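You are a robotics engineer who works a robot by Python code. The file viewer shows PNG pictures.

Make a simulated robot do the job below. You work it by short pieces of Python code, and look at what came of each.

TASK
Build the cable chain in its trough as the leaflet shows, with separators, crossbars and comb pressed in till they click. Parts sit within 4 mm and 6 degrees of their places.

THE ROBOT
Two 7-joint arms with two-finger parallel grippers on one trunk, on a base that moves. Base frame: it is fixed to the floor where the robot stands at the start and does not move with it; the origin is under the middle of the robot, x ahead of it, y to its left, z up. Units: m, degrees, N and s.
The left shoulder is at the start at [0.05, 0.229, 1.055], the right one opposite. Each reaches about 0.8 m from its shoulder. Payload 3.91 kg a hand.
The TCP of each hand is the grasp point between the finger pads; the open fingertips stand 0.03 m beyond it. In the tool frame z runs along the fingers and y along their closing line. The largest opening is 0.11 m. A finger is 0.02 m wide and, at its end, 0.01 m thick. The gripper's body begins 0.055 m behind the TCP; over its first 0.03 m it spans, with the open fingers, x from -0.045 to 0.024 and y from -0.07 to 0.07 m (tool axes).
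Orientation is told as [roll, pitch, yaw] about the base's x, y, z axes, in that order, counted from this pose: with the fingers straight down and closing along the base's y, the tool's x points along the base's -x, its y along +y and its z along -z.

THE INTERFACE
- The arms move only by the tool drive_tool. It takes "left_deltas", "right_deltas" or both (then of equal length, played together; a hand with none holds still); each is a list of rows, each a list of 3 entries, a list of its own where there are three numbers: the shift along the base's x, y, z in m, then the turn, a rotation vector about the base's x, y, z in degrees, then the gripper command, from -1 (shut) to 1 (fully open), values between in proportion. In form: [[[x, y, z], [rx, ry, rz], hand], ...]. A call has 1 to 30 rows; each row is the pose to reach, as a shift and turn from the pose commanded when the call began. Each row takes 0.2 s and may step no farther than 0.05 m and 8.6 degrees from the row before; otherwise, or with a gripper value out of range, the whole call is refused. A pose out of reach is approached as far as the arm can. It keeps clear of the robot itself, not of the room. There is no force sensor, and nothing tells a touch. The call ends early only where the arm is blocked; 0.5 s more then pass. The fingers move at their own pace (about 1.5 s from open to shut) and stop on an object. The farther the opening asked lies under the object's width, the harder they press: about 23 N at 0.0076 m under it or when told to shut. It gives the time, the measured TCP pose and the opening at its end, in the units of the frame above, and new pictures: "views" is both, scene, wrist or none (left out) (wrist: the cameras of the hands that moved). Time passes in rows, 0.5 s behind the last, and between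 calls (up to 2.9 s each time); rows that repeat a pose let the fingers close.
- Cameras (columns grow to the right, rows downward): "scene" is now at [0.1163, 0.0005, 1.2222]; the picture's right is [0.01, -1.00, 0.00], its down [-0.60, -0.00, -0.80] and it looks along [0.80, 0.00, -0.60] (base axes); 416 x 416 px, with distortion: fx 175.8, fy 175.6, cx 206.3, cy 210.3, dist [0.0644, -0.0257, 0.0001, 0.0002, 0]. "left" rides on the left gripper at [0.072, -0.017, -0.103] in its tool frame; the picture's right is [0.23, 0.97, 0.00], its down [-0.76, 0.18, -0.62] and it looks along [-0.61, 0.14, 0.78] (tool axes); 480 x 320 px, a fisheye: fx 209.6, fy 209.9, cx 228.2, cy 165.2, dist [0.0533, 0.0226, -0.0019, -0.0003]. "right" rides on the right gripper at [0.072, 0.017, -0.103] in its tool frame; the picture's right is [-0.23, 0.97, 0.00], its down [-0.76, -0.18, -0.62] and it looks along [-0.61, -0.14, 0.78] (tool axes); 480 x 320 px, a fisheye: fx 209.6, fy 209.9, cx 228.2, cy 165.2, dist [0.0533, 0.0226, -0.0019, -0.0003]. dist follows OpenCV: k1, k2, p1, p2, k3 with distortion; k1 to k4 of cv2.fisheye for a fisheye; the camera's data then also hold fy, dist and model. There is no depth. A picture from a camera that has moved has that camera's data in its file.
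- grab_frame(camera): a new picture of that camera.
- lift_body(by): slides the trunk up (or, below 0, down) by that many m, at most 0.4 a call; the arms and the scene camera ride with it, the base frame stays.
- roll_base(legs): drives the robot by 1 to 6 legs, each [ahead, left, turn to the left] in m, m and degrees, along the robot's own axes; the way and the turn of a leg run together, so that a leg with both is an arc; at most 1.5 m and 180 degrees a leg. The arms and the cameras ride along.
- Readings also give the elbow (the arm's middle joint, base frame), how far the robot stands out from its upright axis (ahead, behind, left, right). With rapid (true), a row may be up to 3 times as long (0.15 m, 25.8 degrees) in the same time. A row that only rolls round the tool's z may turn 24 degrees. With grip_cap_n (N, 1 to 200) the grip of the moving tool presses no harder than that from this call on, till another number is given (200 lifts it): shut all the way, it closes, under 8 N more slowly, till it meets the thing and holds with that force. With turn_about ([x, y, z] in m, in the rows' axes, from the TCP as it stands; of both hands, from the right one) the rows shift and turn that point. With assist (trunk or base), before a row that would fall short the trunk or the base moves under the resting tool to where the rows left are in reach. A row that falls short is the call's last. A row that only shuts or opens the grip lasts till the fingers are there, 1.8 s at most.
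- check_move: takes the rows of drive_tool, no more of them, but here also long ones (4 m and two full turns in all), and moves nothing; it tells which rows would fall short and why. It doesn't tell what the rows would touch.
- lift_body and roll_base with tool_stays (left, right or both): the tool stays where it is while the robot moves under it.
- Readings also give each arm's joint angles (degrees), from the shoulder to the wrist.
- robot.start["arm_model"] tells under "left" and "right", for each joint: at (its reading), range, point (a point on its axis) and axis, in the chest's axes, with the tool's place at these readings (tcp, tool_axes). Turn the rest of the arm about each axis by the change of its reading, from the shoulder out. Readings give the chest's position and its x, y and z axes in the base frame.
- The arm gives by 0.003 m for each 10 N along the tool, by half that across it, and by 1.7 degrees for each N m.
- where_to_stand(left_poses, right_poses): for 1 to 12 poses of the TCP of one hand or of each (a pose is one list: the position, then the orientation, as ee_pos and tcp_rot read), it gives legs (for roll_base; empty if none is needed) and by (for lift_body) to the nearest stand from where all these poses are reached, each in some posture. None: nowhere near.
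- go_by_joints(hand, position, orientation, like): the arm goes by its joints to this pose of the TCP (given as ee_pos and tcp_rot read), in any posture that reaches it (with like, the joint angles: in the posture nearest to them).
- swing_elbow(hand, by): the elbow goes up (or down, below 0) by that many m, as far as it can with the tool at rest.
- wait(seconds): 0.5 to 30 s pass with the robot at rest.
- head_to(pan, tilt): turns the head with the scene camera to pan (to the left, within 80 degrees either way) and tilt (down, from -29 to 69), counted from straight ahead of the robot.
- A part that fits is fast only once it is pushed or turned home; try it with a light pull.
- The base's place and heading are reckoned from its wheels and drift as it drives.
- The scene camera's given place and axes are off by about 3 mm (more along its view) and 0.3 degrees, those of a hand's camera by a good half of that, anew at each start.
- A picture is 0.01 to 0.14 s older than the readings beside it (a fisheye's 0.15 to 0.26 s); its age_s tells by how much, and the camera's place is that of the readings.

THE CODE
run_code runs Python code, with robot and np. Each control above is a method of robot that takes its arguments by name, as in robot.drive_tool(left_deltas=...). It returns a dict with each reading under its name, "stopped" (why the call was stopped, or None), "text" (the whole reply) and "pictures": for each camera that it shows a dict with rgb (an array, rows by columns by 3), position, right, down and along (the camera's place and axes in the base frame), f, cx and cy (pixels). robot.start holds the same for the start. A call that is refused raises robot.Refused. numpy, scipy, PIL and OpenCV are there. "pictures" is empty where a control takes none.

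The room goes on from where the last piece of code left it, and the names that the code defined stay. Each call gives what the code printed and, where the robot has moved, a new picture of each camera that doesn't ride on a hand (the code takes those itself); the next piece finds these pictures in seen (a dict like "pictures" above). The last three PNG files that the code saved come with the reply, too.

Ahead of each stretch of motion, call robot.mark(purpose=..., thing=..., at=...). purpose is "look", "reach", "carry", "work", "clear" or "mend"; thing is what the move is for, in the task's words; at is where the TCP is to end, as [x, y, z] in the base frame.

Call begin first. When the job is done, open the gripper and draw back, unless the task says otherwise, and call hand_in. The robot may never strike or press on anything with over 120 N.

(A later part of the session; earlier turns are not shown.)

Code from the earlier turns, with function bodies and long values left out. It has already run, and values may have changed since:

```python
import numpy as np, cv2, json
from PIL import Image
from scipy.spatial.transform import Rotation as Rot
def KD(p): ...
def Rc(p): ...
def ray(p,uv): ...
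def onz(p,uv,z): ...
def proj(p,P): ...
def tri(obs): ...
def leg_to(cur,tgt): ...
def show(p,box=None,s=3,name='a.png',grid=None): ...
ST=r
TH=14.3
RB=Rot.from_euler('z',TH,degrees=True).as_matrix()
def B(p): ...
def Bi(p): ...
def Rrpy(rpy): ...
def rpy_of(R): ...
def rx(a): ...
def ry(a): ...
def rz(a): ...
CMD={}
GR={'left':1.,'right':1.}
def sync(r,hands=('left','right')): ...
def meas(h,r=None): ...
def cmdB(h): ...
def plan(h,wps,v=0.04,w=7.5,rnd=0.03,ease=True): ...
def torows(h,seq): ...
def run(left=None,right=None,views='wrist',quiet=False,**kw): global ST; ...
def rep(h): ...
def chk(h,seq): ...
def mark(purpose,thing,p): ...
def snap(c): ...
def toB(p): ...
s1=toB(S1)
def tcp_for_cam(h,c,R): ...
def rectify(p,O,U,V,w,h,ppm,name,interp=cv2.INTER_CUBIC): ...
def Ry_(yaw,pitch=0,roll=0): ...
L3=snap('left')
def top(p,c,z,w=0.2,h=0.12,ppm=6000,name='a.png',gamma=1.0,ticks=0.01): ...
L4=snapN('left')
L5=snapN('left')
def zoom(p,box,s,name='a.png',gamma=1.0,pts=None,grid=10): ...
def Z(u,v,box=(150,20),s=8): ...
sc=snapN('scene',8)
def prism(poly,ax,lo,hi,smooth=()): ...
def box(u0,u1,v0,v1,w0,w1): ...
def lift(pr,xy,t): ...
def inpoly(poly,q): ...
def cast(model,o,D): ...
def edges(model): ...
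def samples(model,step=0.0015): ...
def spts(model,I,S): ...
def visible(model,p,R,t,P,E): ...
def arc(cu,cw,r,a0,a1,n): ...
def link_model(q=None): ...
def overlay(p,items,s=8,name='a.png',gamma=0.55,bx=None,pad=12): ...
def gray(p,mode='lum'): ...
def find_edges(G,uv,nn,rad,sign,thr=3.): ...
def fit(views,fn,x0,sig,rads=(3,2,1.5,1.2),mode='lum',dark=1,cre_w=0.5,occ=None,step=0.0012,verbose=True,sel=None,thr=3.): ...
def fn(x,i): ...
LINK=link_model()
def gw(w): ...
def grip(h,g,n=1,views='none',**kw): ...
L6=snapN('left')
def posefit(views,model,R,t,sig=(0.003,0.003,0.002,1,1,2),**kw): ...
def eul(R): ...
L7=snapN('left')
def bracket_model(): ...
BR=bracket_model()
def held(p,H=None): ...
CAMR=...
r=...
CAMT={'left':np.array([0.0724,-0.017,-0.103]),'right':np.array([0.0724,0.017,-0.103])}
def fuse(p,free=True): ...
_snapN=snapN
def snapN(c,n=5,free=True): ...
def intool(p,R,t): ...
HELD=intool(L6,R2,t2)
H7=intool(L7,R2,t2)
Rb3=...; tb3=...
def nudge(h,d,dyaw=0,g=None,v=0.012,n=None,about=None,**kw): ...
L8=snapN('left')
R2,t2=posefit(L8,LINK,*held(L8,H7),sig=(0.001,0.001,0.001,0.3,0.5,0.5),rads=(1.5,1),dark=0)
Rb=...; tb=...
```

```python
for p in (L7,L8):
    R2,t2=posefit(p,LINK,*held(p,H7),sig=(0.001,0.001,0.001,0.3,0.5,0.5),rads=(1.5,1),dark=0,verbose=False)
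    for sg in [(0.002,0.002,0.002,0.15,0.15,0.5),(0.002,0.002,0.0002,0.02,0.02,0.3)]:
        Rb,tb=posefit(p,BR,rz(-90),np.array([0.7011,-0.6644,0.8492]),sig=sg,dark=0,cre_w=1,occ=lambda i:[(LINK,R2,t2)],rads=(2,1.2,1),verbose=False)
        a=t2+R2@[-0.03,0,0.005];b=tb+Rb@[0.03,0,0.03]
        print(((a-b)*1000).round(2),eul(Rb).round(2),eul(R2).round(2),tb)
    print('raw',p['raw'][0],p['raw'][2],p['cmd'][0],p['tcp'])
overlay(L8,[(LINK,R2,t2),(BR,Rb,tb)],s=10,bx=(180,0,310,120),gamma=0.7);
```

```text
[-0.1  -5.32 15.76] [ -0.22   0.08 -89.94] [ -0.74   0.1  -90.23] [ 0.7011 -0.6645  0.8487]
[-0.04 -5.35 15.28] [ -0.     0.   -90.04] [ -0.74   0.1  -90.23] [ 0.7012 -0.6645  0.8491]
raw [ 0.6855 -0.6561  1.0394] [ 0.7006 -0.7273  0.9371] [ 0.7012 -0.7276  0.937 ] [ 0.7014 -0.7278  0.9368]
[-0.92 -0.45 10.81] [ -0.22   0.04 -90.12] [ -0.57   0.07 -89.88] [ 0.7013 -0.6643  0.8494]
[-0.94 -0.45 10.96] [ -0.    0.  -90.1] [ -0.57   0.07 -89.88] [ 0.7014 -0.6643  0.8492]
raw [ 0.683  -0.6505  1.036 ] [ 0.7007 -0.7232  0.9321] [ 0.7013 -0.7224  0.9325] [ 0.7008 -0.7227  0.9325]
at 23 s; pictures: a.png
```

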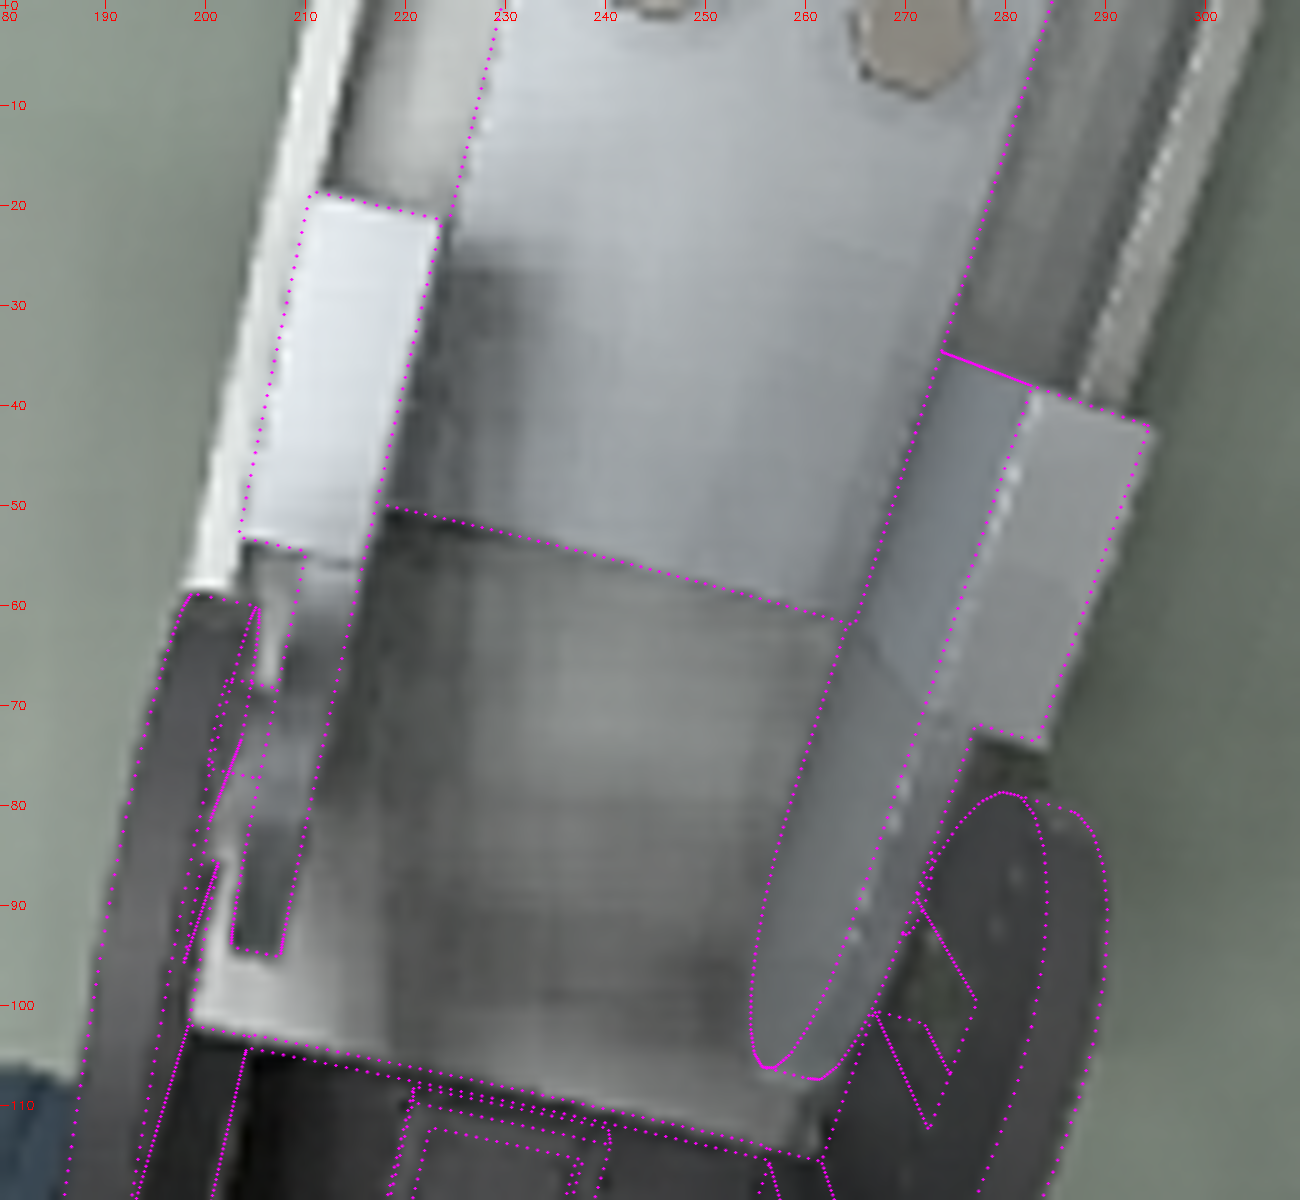

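```python
def relcheck(p,H,tm,Rt,tt,ha=[-0.03,0,0.005],ta=[0.03,0,0.03],hm=None,show_=True,tdark=0,zsig=0.0005):
    hm=hm or LINK
    R2,t2=posefit(p,hm,*held(p,H),sig=(0.001,0.001,0.001,0.3,1,0.5),rads=(2,1.2,1),dark=0,verbose=False,occ=lambda i:[(tm,Rt,tt)]);q1=fit.q
    Rb,tb=posefit(p,tm,Rt,tt,sig=(0.002,0.002,zsig,0.05,0.05,0.4),dark=tdark,cre_w=0.8,occ=lambda i:[(hm,R2,t2)],rads=(2.5,1.5,1),verbose=False)
    d=t2+R2@ha-tb-Rb@ta
    print('held',t2,eul(R2).round(2),q1,'in tool',(intool(p,R2,t2)[1]*1000).round(1),'\ntarget',tb,eul(Rb).round(2),fit.q,'\n held-target at joint mm',(d*1000).round(2),'bottoms dz',round((t2[2]-tb[2])*1000,1))
    if show_: overlay(p,[(hm,R2,t2),(tm,Rb,tb)],s=6,bx=(150,0,330,200),gamma=0.7)
    return R2,t2,Rb,tb,d
p,R=cmdB('left'); R=rz(-0.15)@R
run(left=[(p+[0.0008,0.0004,0],R,GR['left']),(p+[0.0008,0.0004,-0.003],R,GR['left']),(p+[0.0008,0.0004,-0.008],R,GR['left'])],views='none')
L9=snapN('left')
o=relcheck(L9,H7,BR,rz(-90),np.array([0.7012,-0.6644,0.8492]))
```

```text
left t 24.1 pos [ 0.7022 -0.7228  0.9247] rpy [ -0.1   0.1 -89.6] err mm [ 0.1 -0.8  0.2] rot err [0.1 0.1 0.3] w 0.0577 q [100.3, -10.2, -93.1, 60.0, -78.7, 90.9, 159.9] elb [ 0.579 -0.448  1.104]
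held [ 0.701  -0.7243  0.8773] [ -0.75   0.15 -89.88] [(853, 1024, 0.26, 0.71)] in tool [-2.1 -0.4 47.4] 
target [ 0.7009 -0.6648  0.849 ] [ -0.03   0.01 -90.01] [(359, 399, 0.31, 0.74)] 
 held-target at joint mm [0.09 0.47 3.4 ] bottoms dz 28.3
at 24 s; pictures: scene, a.png
```

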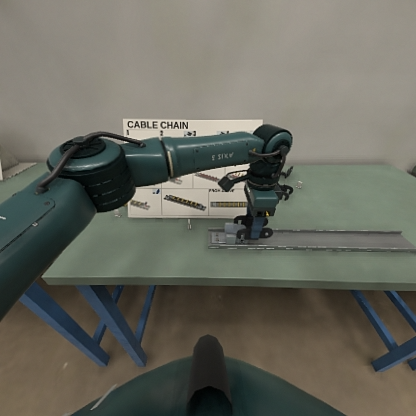

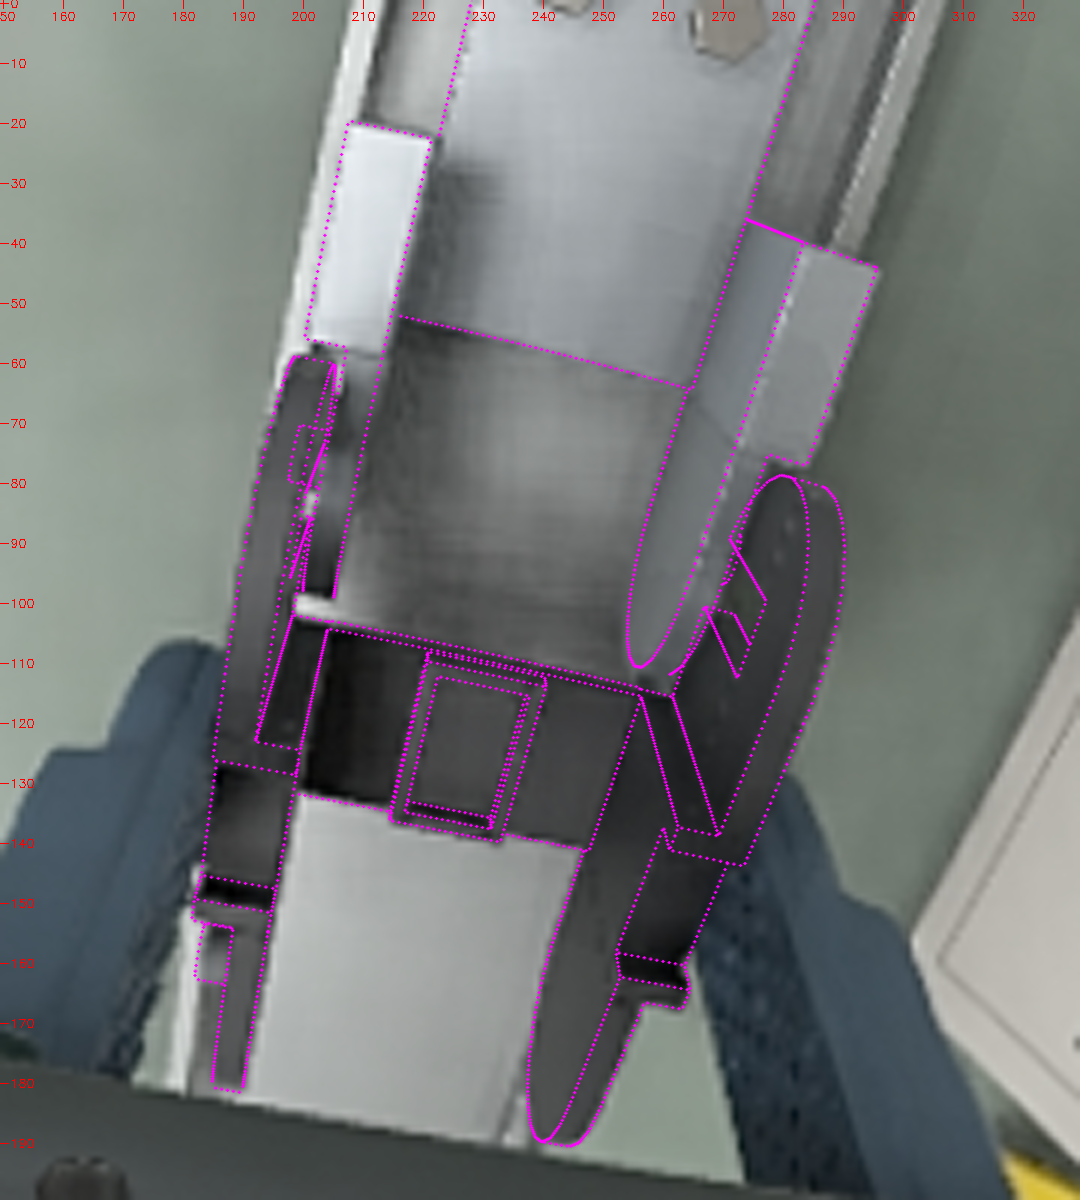

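```python
p,R=cmdB('left')
seq=[(p+[0,-0.0006,-dz],R,GR['left']) for dz in (0.003,0.008,0.014,0.020,0.025,0.028,0.029)]
run(left=seq,views='none')
L10=snapN('left',free=False)
o=relcheck(L10,H7,BR,rz(-90),np.array([0.7010,-0.6646,0.8492]),ha=[-0.03,0,0.0175],ta=[0.03,0,0.0175])
zoom(L10,(150,0,330,200),6,'b.png',0.7);
```

```text
left t 25.7 pos [ 0.7024 -0.7225  0.8987] rpy [  0.    0.1 -89.6] err mm [0.3 0.1 3.2] rot err [0.1 0.  0.2] w 0.0577 q [97.8, -10.2, -94.9, 60.6, -80.2, 88.5, 160.3] elb [ 0.581 -0.45   1.092]
held [ 0.7014 -0.725   0.8517] [ -0.91   0.23 -89.89] [(736, 822, 0.26, 0.77)] in tool [-2.  -0.6 47.2] 
target [ 0.7016 -0.6645  0.8502] [ -0.01   0.   -89.78] [(345, 391, 0.39, 0.64)] 
 held-target at joint mm [-0.11 -0.55  1.59] bottoms dz 1.5
at 26 s; pictures: scene, a.png, b.png
```

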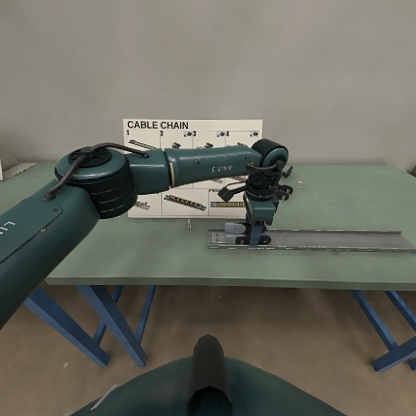

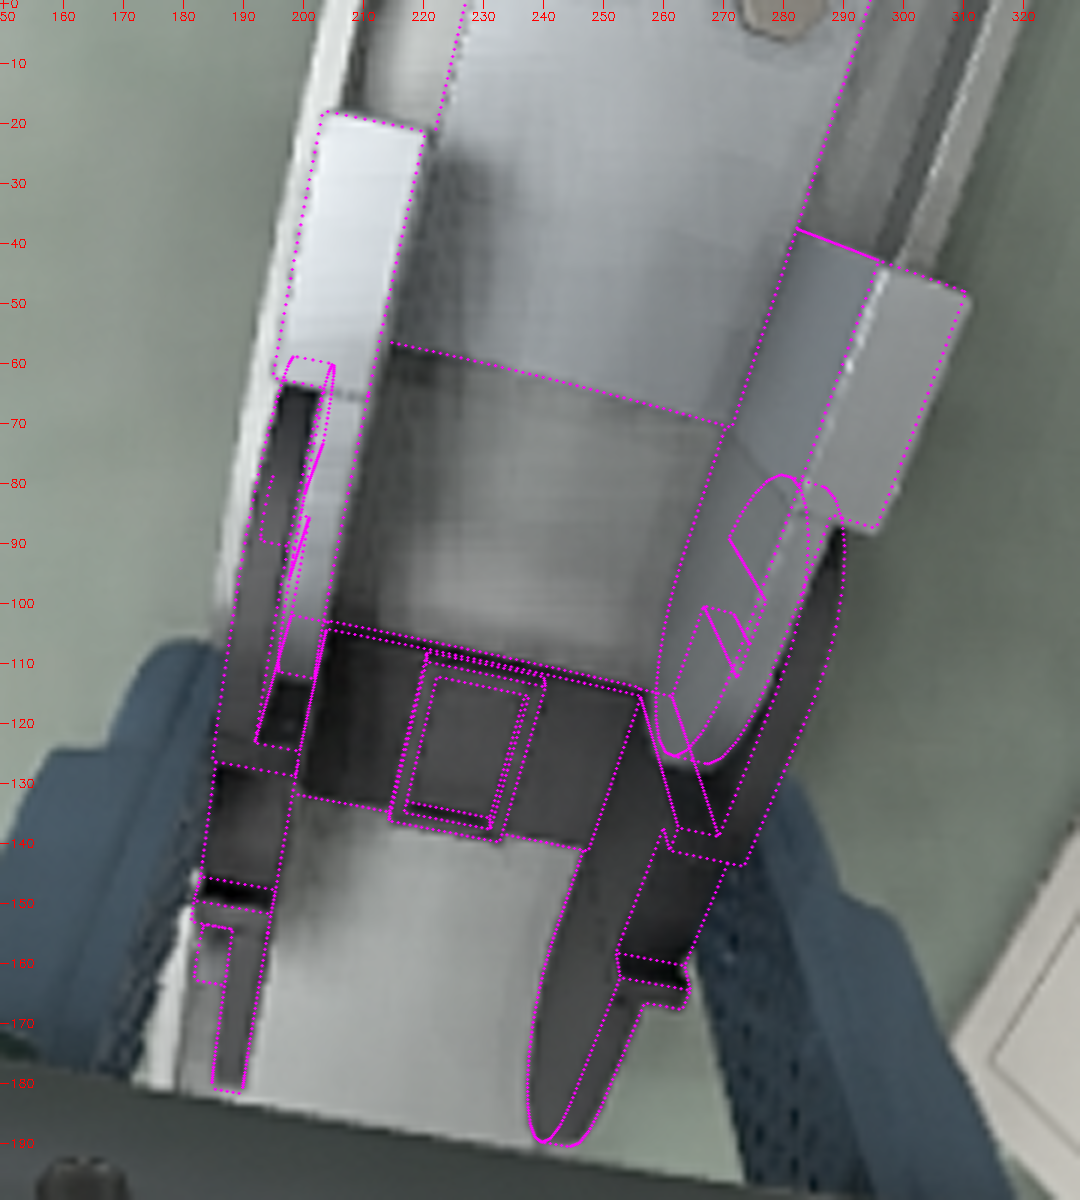

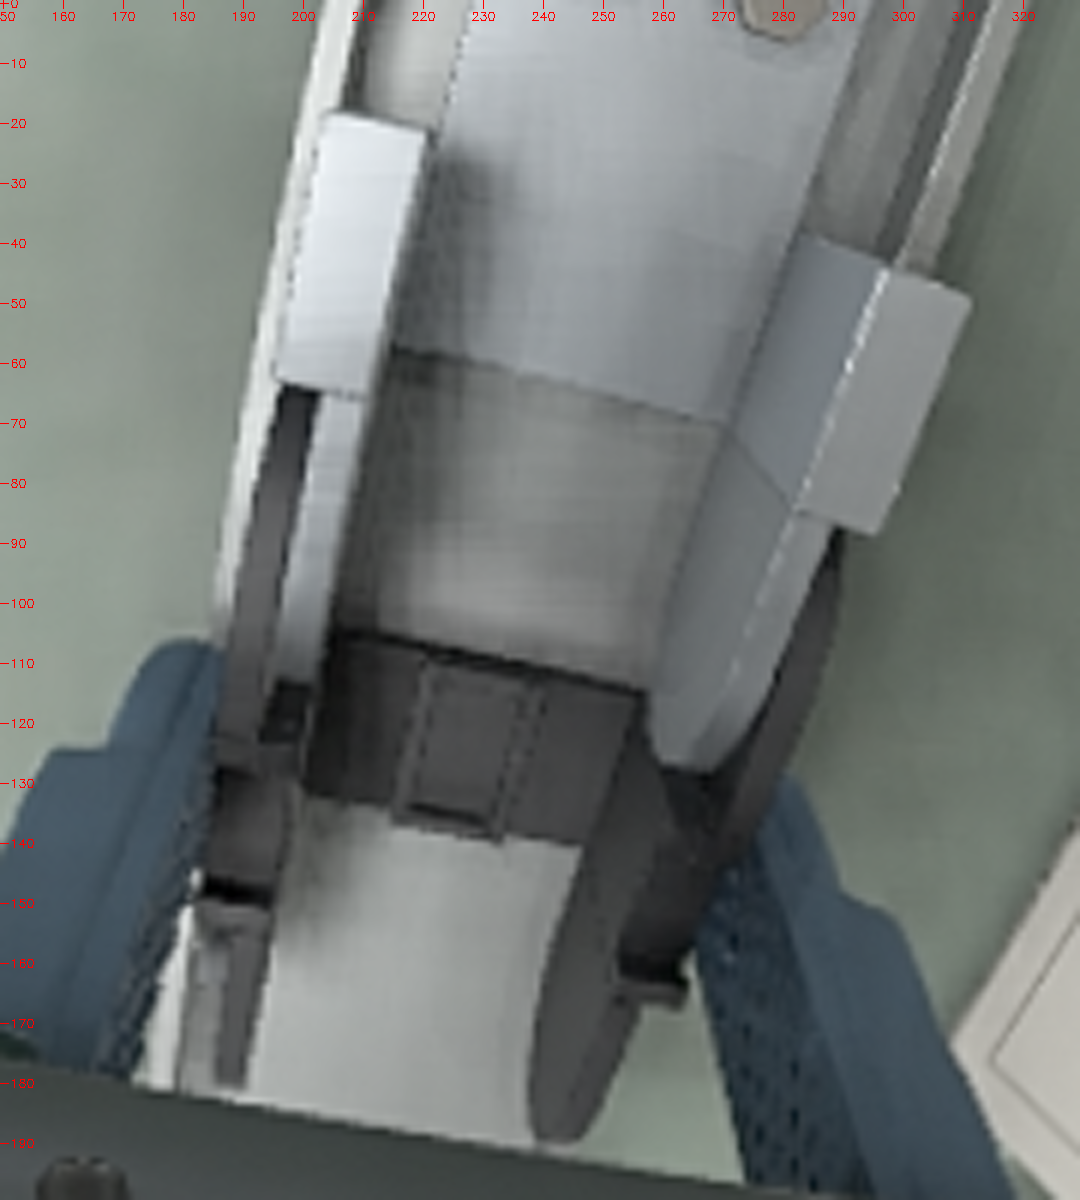

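```python
mark('work','link 1',[0.7012,-0.723,0.897])
nudge('left',[0,0,-0.003])
L11=snapN('left',free=False)
o=relcheck(L11,H7,BR,rz(-90),np.array([0.7014,-0.6646,0.850]),ha=[-0.03,0,0.0175],ta=[0.03,0,0.0175],show_=False)
a=gray(L10);b=gray(L11)
im=np.dstack([a,b,b])[0:200,150:330]; Image.fromarray((255*(im/255)**0.7).astype(np.uint8)).resize((1080,1200),Image.BICUBIC).save('a.png')
print(ST['chest position'],L10['raw'][0],L11['raw'][0])
```

```text
left t 26.2 pos [ 0.7024 -0.7225  0.8986] rpy [  0.    0.1 -89.6] err mm [0.3 0.1 6.1] rot err [0.1 0.  0.2] w 0.0577 q [97.8, -10.3, -94.9, 60.5, -80.2, 88.4, 160.2] elb [ 0.581 -0.45   1.092]
held [ 0.7014 -0.725   0.8516] [ -0.89   0.22 -89.88] [(728, 824, 0.25, 0.76)] in tool [-2.  -0.6 47.2] 
target [ 0.7015 -0.6646  0.8511] [ -0.01   0.   -89.95] [(357, 392, 0.41, 0.65)] 
 held-target at joint mm [ 0.13 -0.5   0.62] bottoms dz 0.5
[0.3739, -0.5297, 1.0542] [ 0.6845 -0.6516  1.0022] [ 0.6845 -0.6515  1.0021]
at 26 s; pictures: scene, a.png
```

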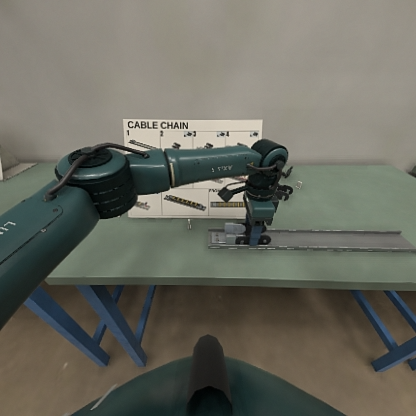

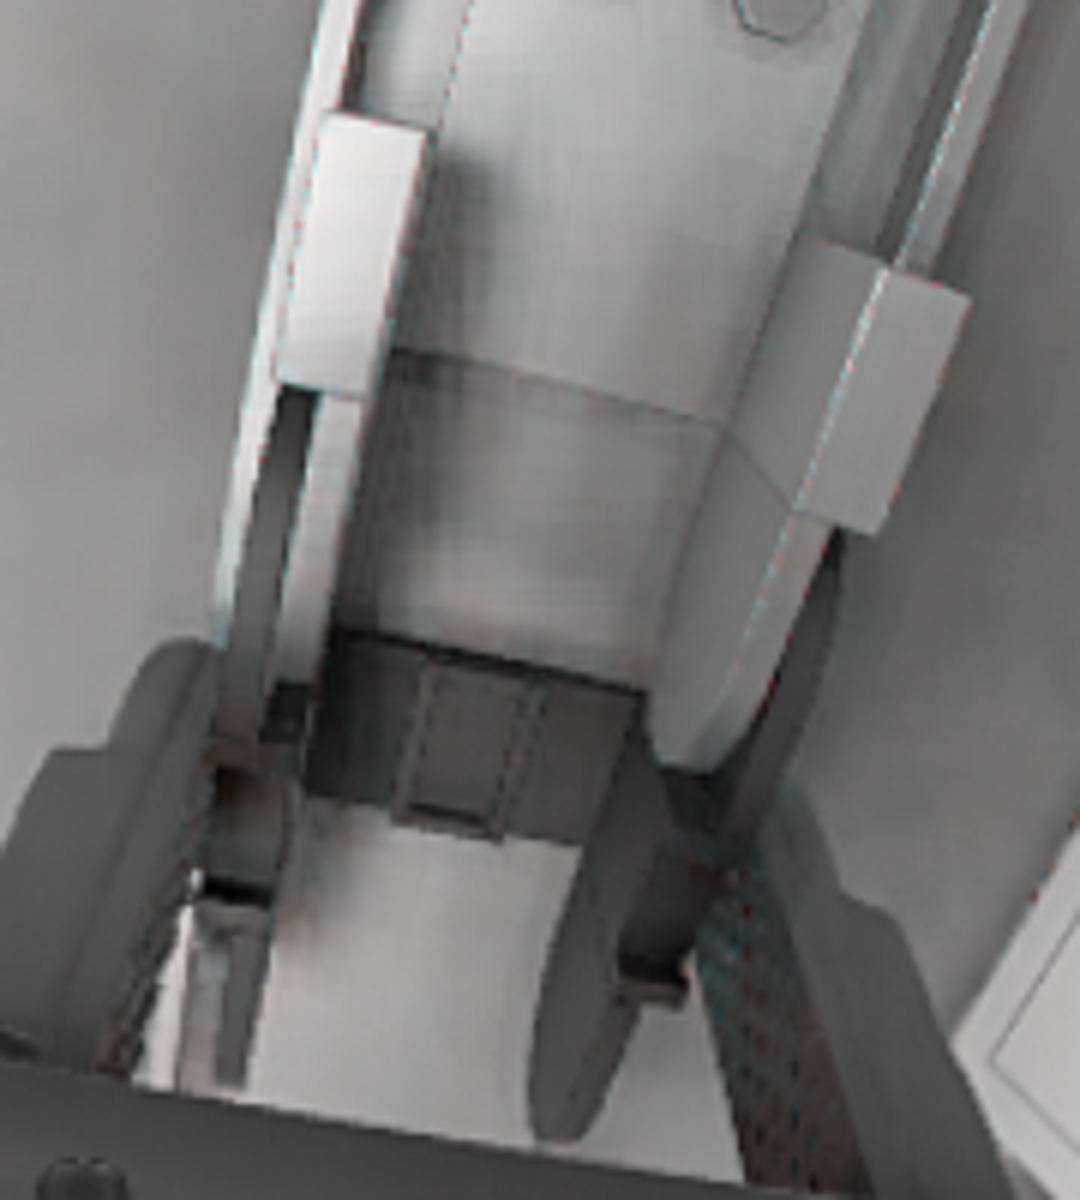

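```python
p,R=cmdB('left')
mark('clear','link 1',[0.70,-0.70,0.96])
seq=[(p+[0,0,0.0055],R,GR['left']),(p+[0,0,0.0055],R,gw(0.078))]
run(left=seq,views='none',quiet=True)
run(left=plan('left',[(p+[0,0,0.055],R,gw(0.08))]),views='none')
L12=snapN('left')
Rk,tk=posefit(L12,LINK,rz(-90),np.array([0.7013,-0.7248,0.8515]),sig=(0.002,0.002,0.002,0.3,0.3,1),dark=0,occ=lambda i:[(BR,rz(-90),np.array([0.7012,-0.6646,0.851]))]);print(tk,eul(Rk))
zoom(L12,(0,0,480,320),2.5,'a.png',0.7,grid=20);
zoom(L3,(320,0,480,240),5,'b.png',0.6,grid=20);zoom(L4,(320,0,480,240),5,'c.png',0.6,grid=20);
```

```text
left t 27.9 pos [ 0.7018 -0.7224  0.9486] rpy [ -0.2   0.  -89.7] err mm [-0.3  0.2  1.1] rot err [-0.   0.2  0.1] w 0.0797 q [102.5, -10.8, -91.7, 58.3, -77.4, 93.1, 159.2] elb [ 0.579 -0.451  1.118]
fit (used, of, median px, good share) [(805, 850, 0.28, 0.77)]
[ 0.7013 -0.7249  0.8502] [ -0.4142   0.1149 -89.8949]
at 28 s; pictures: scene, a.png, b.png, c.png
```

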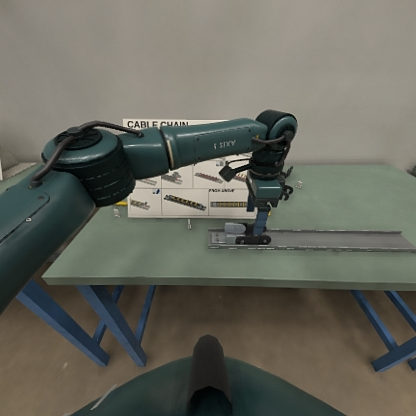

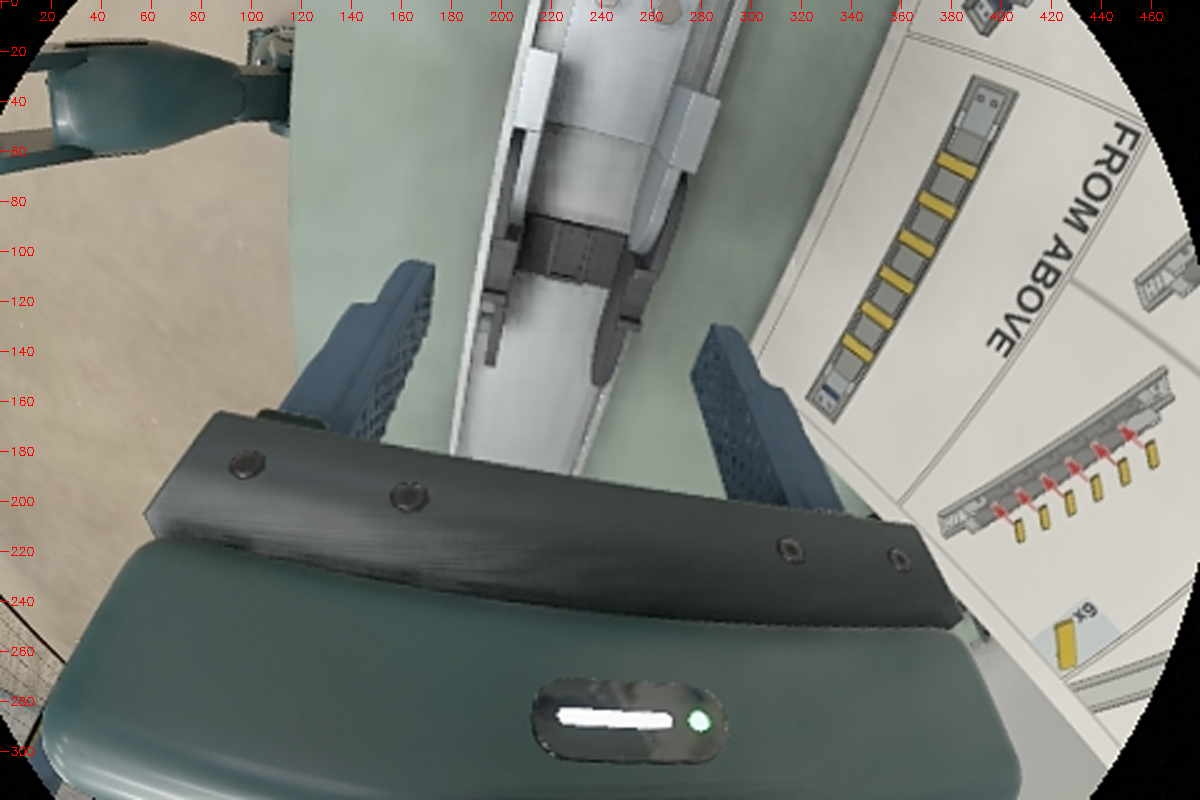

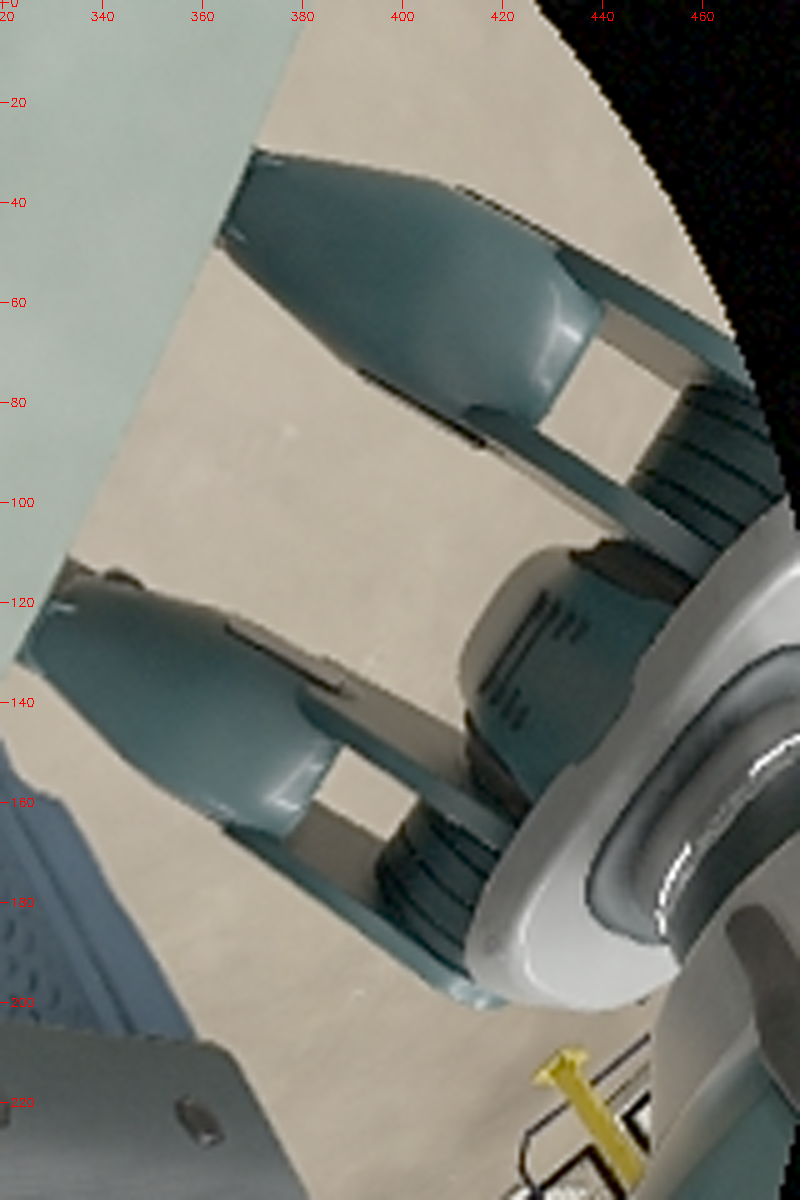

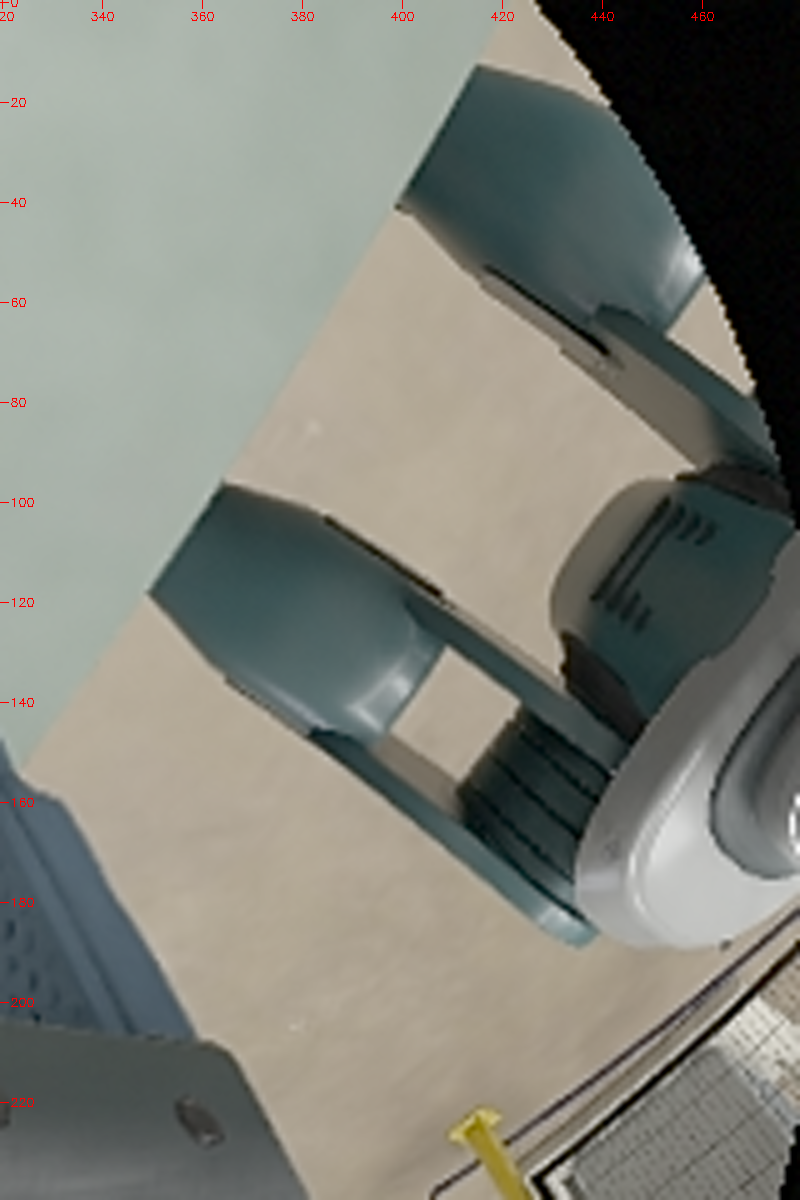

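```python
Zb=lambda u,v:Z(u,v,(320,0),5)
rob=Bi([0.3728,-0.5285,0]);print('robot',rob)
for k,(a,b) in {'vent1':((547,592),(668,497)),'vent2':((478,700),(592,600)),'knee':((343,697),(447,603)),'shin':((225,622),(322,515)),'ring':((490,945),(610,850)),'kneecap':((290,800),(372,712)),'ringc':((570,765),(705,660))}.items():
    X,e=tri([(L3,Zb(*a)),(L4,Zb(*b))]);print(k,X-rob,e)
print('edge',onz(L3,[Zb(305,0),Zb(15,660)],0.847),onz(L12,[[117,20],[117,120]],0.847))
print('wheels',Bi(onz(robot.start['pictures']['scene'],[[100,262],[195,248]],0)))
lp=robot.start['pictures']; print(lp.keys())
for tilt in (0,20,35,50):
    R=RB@ry(-tilt)@Ry_(0)
    r=robot.where_to_stand(left_poses=[list(B([1.167,-0.295,0.895]))+list(rpy_of(R))]); print(tilt,r['text'])
```

```text
robot [ 0.2307 -0.6042  0.    ]
vent1 [-0.0272 -0.039   0.6804] [array([-0.4, -0.4]), array([0.4, 0.4])]
vent2 [-0.024   0.0254  0.6836] [array([-0.6, -0.5]), array([0.6, 0.6])]
knee [-0.0094  0.0722  0.6189] [array([-0.1, -0.1]), array([0.1, 0.1])]
shin [0.0404 0.075  0.5513] [array([-0.5, -0.4]), array([0.5, 0.5])]
ring [-0.035   0.1114  0.7739] [array([-0.2, -0.3]), array([0.2, 0.3])]
kneecap [-0.0307  0.1479  0.6096] [array([-0.5, -0.4]), array([0.4, 0.5])]
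ringc [-0.018   0.0174  0.755 ] [array([-0.1, -0.2]), array([0.1, 0.2])]
edge [[ 0.5846 -0.7422  0.847 ]
 [ 0.5828 -0.5877  0.847 ]] [[ 0.5821 -0.6661  0.847 ]
 [ 0.5822 -0.7744  0.847 ]]
wheels [[ 1.2156  0.5934  0.    ]
 [ 1.1667 -0.1856  0.    ]]
dict_keys(['scene', 'right', 'left'])
0 legs: None
by: None
20 legs: [[0.15, 0.075, 0.0], [0.0, 0.0, -60.0]]
by: -0.1
35 legs: [[0.15, 0.075, 0.0], [0.0, 0.0, -60.0]]
by: -0.1
50 legs: [[0.15, 0.075, 0.0], [0.0, 0.0, -30.0]]
by: 0.0
at 28 s; pictures: scene
```

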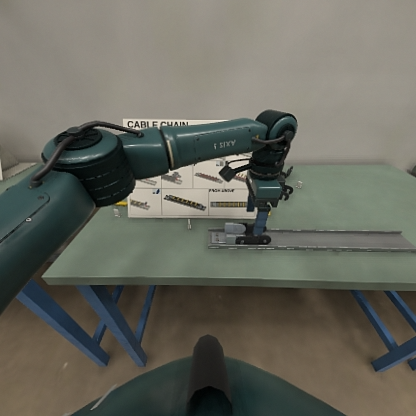

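```python
AM=robot.start['arm_model']
def fk(h,q,full=False):
    m=AM[h];R=np.eye(3);t=np.zeros(3);pts=[];axs=[]
    for i in range(7):
        a=np.array(m['axis'][i]);a=a/np.linalg.norm(a);pt=np.array(m['point'][i]);pts.append(R@pt+t);axs.append(R@a)
        Ri=Rot.from_rotvec(a*np.radians(q[i]-m['at'][i])).as_matrix(); t=t+R@(pt-Ri@pt);R=R@Ri
    p=R@np.array(m['tcp'])+t; Rt=R@np.array(m['tool_axes']).T
    return (p,Rt,np.array(pts),np.array(axs)) if full else (p,Rt)
for h in('left','right'):
    p,Rt,pts,axs=fk(h,ST[h+'_joint angles'],True);C=np.array(ST['chest axes']).T
    print(h,C@p+ST['chest position'],ST[h+'_ee_pos'],rpy_of(C@Rt),C@pts[3]+ST['chest position'],ST[h+'_elbow'])
    for q4 in (2,10,30,144):
        q=list(AM[h]['at']);q[3]=q4;_,_,pts,_=fk(h,q,True);print(q4,np.linalg.norm(pts[5]-pts[1]))
def stand(h,poses):
    r=robot.where_to_stand(**{h+'_poses':[list(B(p))+list(rpy_of(RB@R)) for p,R in poses]})
    if r.get('legs') is None: return None
    x,y,th=ST['robot x, y, heading']
    for a,b,c in r['legs']:
        t=np.radians(th);x+=a*np.cos(t)-b*np.sin(t);y+=a*np.sin(t)+b*np.cos(t);th+=c
    return Bi([x,y,0])[:2].round(3),round(th-TH,1),r['by'],r['legs']
for n in (0.95,1.0,1.05,1.1,1.15,1.2,1.25):
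    for l in(-0.6,-0.95):
        print(n,l,'R',stand('right',[([n,l,0.895],Ry_(-90))]),'L',stand('left',[([n,l,0.895],Ry_(90))]))
```

```text
left [ 0.858  -0.5279  0.9491] [0.8585, -0.5267, 0.9486] [ -0.057    0.0802 -75.2877] [ 0.6685 -0.2958  1.119 ] [0.6726, -0.2935, 1.1177]
2 0.6105342464108273
10 0.6110952720102527
30 0.5995058213339439
144 0.22672604672354302
right [ 0.7145 -0.8636  1.0498] [0.715, -0.8627, 1.0499] [-0.076  -0.0608 14.7802] [ 0.5015 -1.0407  1.123 ] [0.4991, -1.0374, 1.1238]
2 0.6105529877922135
10 0.6111138510181594
30 0.5995235802018114
144 0.22672941670216337
0.95 -0.6 R (array([ 0.38 , -0.528]), 15.5, 0.0, [[0.15, 0.075, 0.0], [0.0, 0.0, 15.0]]) L (array([ 0.381, -0.678]), -14.5, 0.0, [[0.15, -0.075, 0.0], [0.0, 0.0, -15.0]])
0.95 -0.95 R (array([ 0.456, -0.602]), 0.5, 0.0, [[0.225, 0.0, 0.0]]) L (array([ 0.383, -0.903]), -29.5, 0.0, [[0.15, -0.3, 0.0], [0.0, 0.0, -30.0]])
1.0 -0.6 R (array([ 0.38 , -0.528]), 30.5, 0.0, [[0.15, 0.075, 0.0], [0.0, 0.0, 30.0]]) L (array([ 0.381, -0.678]), -29.5, 0.0, [[0.15, -0.075, 0.0], [0.0, 0.0, -30.0]])
1.0 -0.95 R (array([ 0.381, -0.678]), 30.5, 0.0, [[0.15, -0.075, 0.0], [0.0, 0.0, 30.0]]) L (array([ 0.384, -0.978]), -29.5, 0.0, [[0.15, -0.375, 0.0], [0.0, 0.0, -30.0]])
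1.05 -0.6 R (array([ 0.381, -0.603]), 60.5, -0.1, [[0.15, 0.0, 0.0], [0.0, 0.0, 60.0]]) L (array([ 0.381, -0.603]), -59.5, -0.1, [[0.15, 0.0, 0.0], [0.0, 0.0, -60.0]])
1.05 -0.95 R (array([ 0.382, -0.753]), 30.5, 0.0, [[0.15, -0.15, 0.0], [0.0, 0.0, 30.0]]) L (array([ 0.383, -0.903]), -59.5, -0.1, [[0.15, -0.3, 0.0], [0.0, 0.0, -60.0]])
1.1 -0.6 R (array([ 0.381, -0.678]), 90.5, 0.0, [[0.15, -0.075, 0.0], [0.0, 0.0, 90.0]]) L (array([ 0.381, -0.603]), -89.5, 0.0, [[0.15, 0.0, 0.0], [0.0, 0.0, -90.0]])
1.1 -0.95 R (array([ 0.383, -0.828]), 60.5, -0.1, [[0.15, -0.225, 0.0], [0.0, 0.0, 60.0]]) L (array([ 0.383, -0.828]), -89.5, 0.0, [[0.15, -0.225, 0.0], [0.0, 0.0, -90.0]])
1.15 -0.6 R (array([ 0.381, -0.678]), 90.5, 0.0, [[0.15, -0.075, 0.0], [0.0, 0.0, 90.0]]) L (array([ 0.381, -0.603]), -89.5, 0.0, [[0.15, 0.0, 0.0], [0.0, 0.0, -90.0]])
1.15 -0.95 R (array([ 0.383, -0.828]), 60.5, -0.1, [[0.15, -0.225, 0.0], [0.0, 0.0, 60.0]]) L (array([ 0.383, -0.828]), -89.5, 0.0, [[0.15, -0.225, 0.0], [0.0, 0.0, -90.0]])
1.2 -0.6 R None L None
1.2 -0.95 R None L None
1.25 -0.6 R None L None
1.25 -0.95 R None L None
at 28 s; pictures: scene
```

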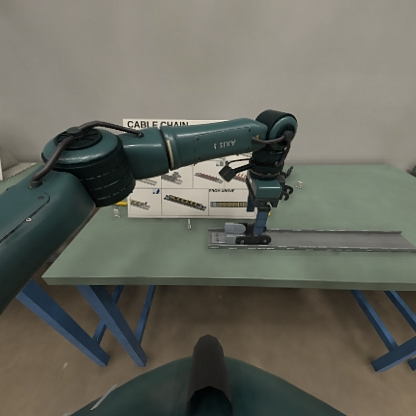

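```python
s1['f32']=s1['rgb'].astype(np.float32)
def search(p,model,c,z,yaws=range(0,360,15),mode='lum',dark=1,rads=(2.5,1.5,1),sig=(0.01,0.01,0.0003,0.02,0.02,8),cre_w=0,step=0.003,top_n=3,thr=3.):
    out=[]
    for y in yaws:
        try:
            R,t=posefit(p,model,rz(y),np.array([c[0],c[1],z]),sig=sig,rads=rads,cre_w=cre_w,step=step,verbose=False,mode=mode,dark=dark,thr=thr)
            out.append((fit.q[0][3],fit.q[0][2],R,t))
        except Exception as e: pass
    out.sort(key=lambda a:-a[0])
    for o in out[:top_n]: print(o[0],o[1],o[3],eul(o[2]).round(1))
    return out
oB=search(sc,LINK,[0.948,-0.878],0.847,range(0,360,20)); oC=search(sc,LINK,[1.125,-0.95],0.847,range(0,360,20))
overlay(sc,[(LINK,oB[0][2],oB[0][3]),(LINK,oC[0][2],oC[0][3])],s=18,bx=(255,158,315,222),gamma=0.6);
zoom(sc,(255,158,315,222),18,'b.png',0.6);
```

```text
0.98 0.1 [ 0.956  -0.8751  0.847 ] [-0.  -0.  54.9]
0.98 0.1 [ 0.956  -0.8751  0.847 ] [-0.  -0.  55.1]
0.71 0.21 [ 0.9526 -0.8798  0.847 ] [   0.     0.  -111.1]
0.95 0.14 [ 1.1418 -0.9558  0.847 ] [ -0.    0.  -39.1]
0.95 0.12 [ 1.1417 -0.9557  0.847 ] [ -0.    0.  -38.8]
0.63 0.21 [ 1.1414 -0.9546  0.847 ] [  0.   -0.  134.5]
at 28 s; pictures: a.png, b.png
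```

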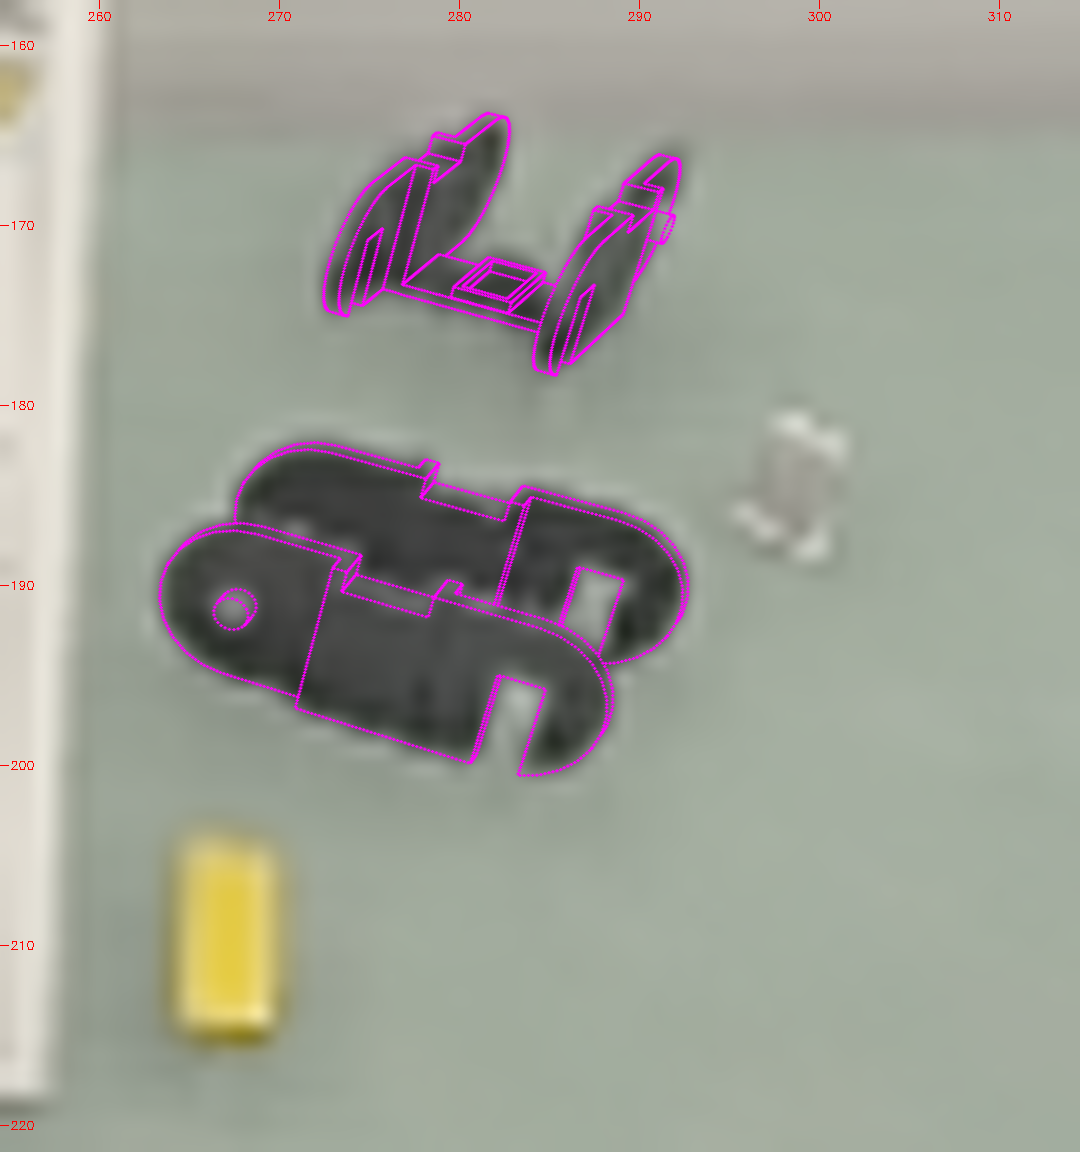

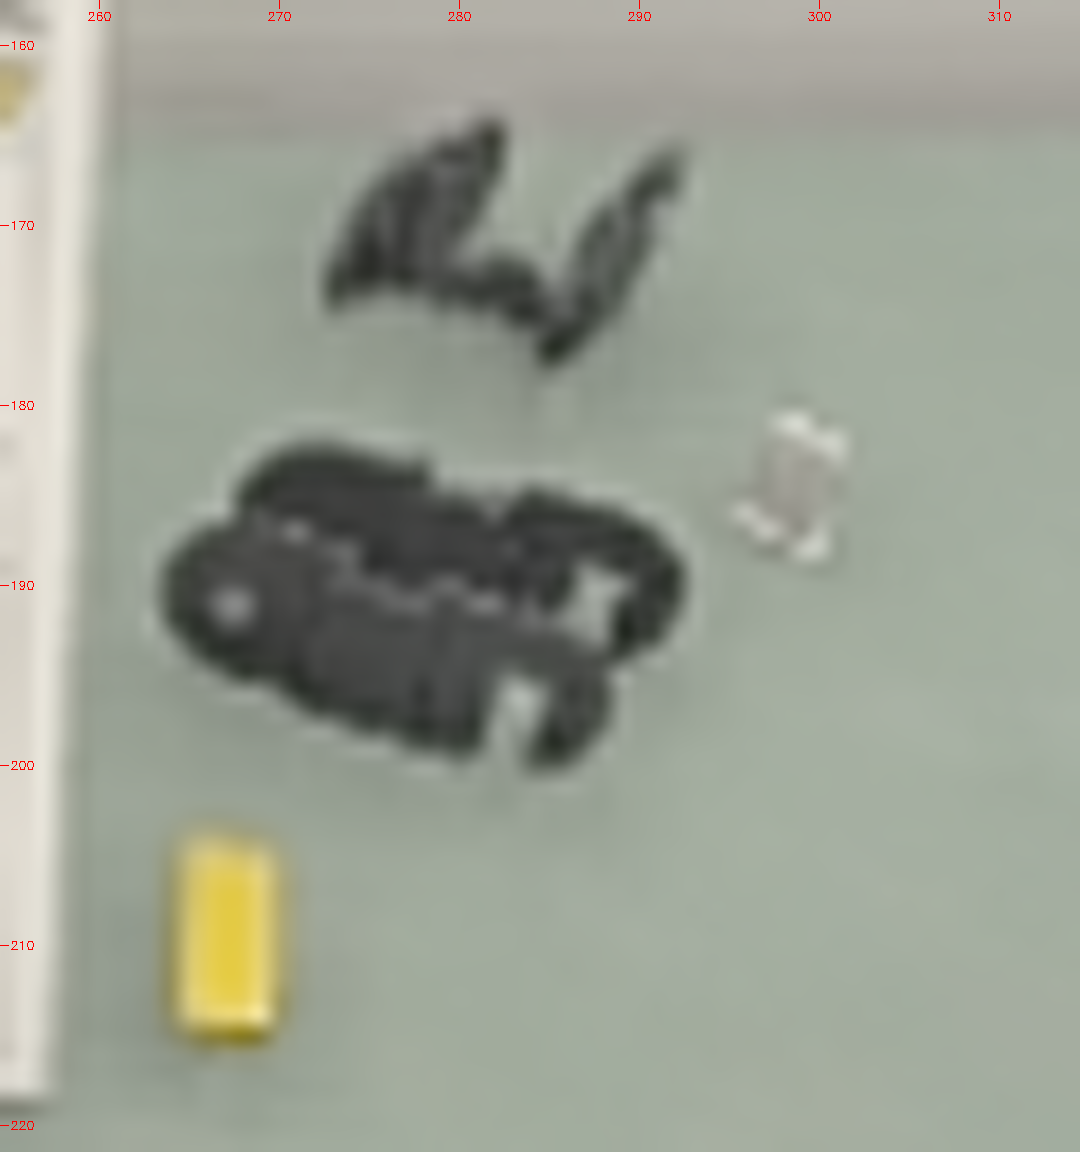

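```python
def robB(r=None):
    x,y,th=(r or ST)['robot x, y, heading']; p=Bi([x,y,0]); return np.array([p[0],p[1],th-TH])
def rel2B(p,rb=None):
    rb=robB() if rb is None else rb; return rz(rb[2])@np.array(p,float)+[rb[0],rb[1],0]
def chestT(r):
    x,y,th=r['robot x, y, heading']; return rz(th),np.array([x,y,0.])
def roll(*tgts,**kw):
    global ST
    cur=robB();legs=[]
    for t in tgts: legs.append(leg_to(cur,t));cur=t
    Ra,ta=chestT(ST); r=robot.roll_base(legs=legs,**kw); ST=r; Rb_,tb_=chestT(r)
    for h in('left','right'):
        if kw.get('tool_stays') in (h,'both'): continue
        p,R=CMD[h]; CMD[h]=(Rb_@Ra.T@(p-ta)+tb_,Rb_@Ra.T@R)
        e=np.array(r[h+'_ee_pos'])-CMD[h][0]
        if np.linalg.norm(e)>0.003: print('resync',h,e); sync(r,[h])
    print('stopped',r['stopped'],'t',r['time'],'robot',robB(),'chest z',r['chest position'][2],'out',r['stands out']); return r
def trunk(by,**kw):
    global ST
    z0=ST['chest position'][2]; r=robot.lift_body(by=by,**kw); ST=r
    for h in('left','right'):
        if kw.get('tool_stays') in (h,'both'): continue
        p,R=CMD[h]; CMD[h]=(p+[0,0,by],R)
        e=np.array(r[h+'_ee_pos'])-CMD[h][0]
        if np.linalg.norm(e)>0.003: print('resync',h,e); sync(r,[h])
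    print('stopped',r['stopped'],'t',r['time'],'chest z',z0,r['chest position'][2],r['trunk travel left (down, up)']); return r
pk=rel2B([0.27,0.26,1.03])
mark('clear','link 1',pk)
seq=plan('left',[([0.66,-0.66,1.0],Ry_(250),None),(pk,Ry_(170),1)],w=8.2)
chk('left',seq); run(left=seq,views='none')
mark('reach','link 2',[0.956,-0.875,0.895])
r=roll([0.40,-0.94,35])
sc2=snapN('scene'); zoom(sc2,(100,100,416,330),4,'a.png',0.8,grid=20);
```

```text
every row is in reach
left t 31.2 pos [ 0.4971 -0.3401  1.0301] rpy [  0.3   0.1 170.1] err mm [-1.3  1.8  0.1] rot err [-0.3 -0.   0.1] w 0.1085 q [106.2, 70.9, -66.9, 134.2, -57.3, 112.1, 60.7] elb [ 0.389 -0.086  1.095]
resync left [-0.0014 -0.0029  0.0009]
resync right [ 0.0011 -0.0035 -0.001 ]
stopped None t 35.1 robot [ 0.3991 -0.9434 35.2   ] chest z 1.0545 out [0.368, 0.295, 0.581, 0.595]
at 35 s; pictures: scene, a.png
```

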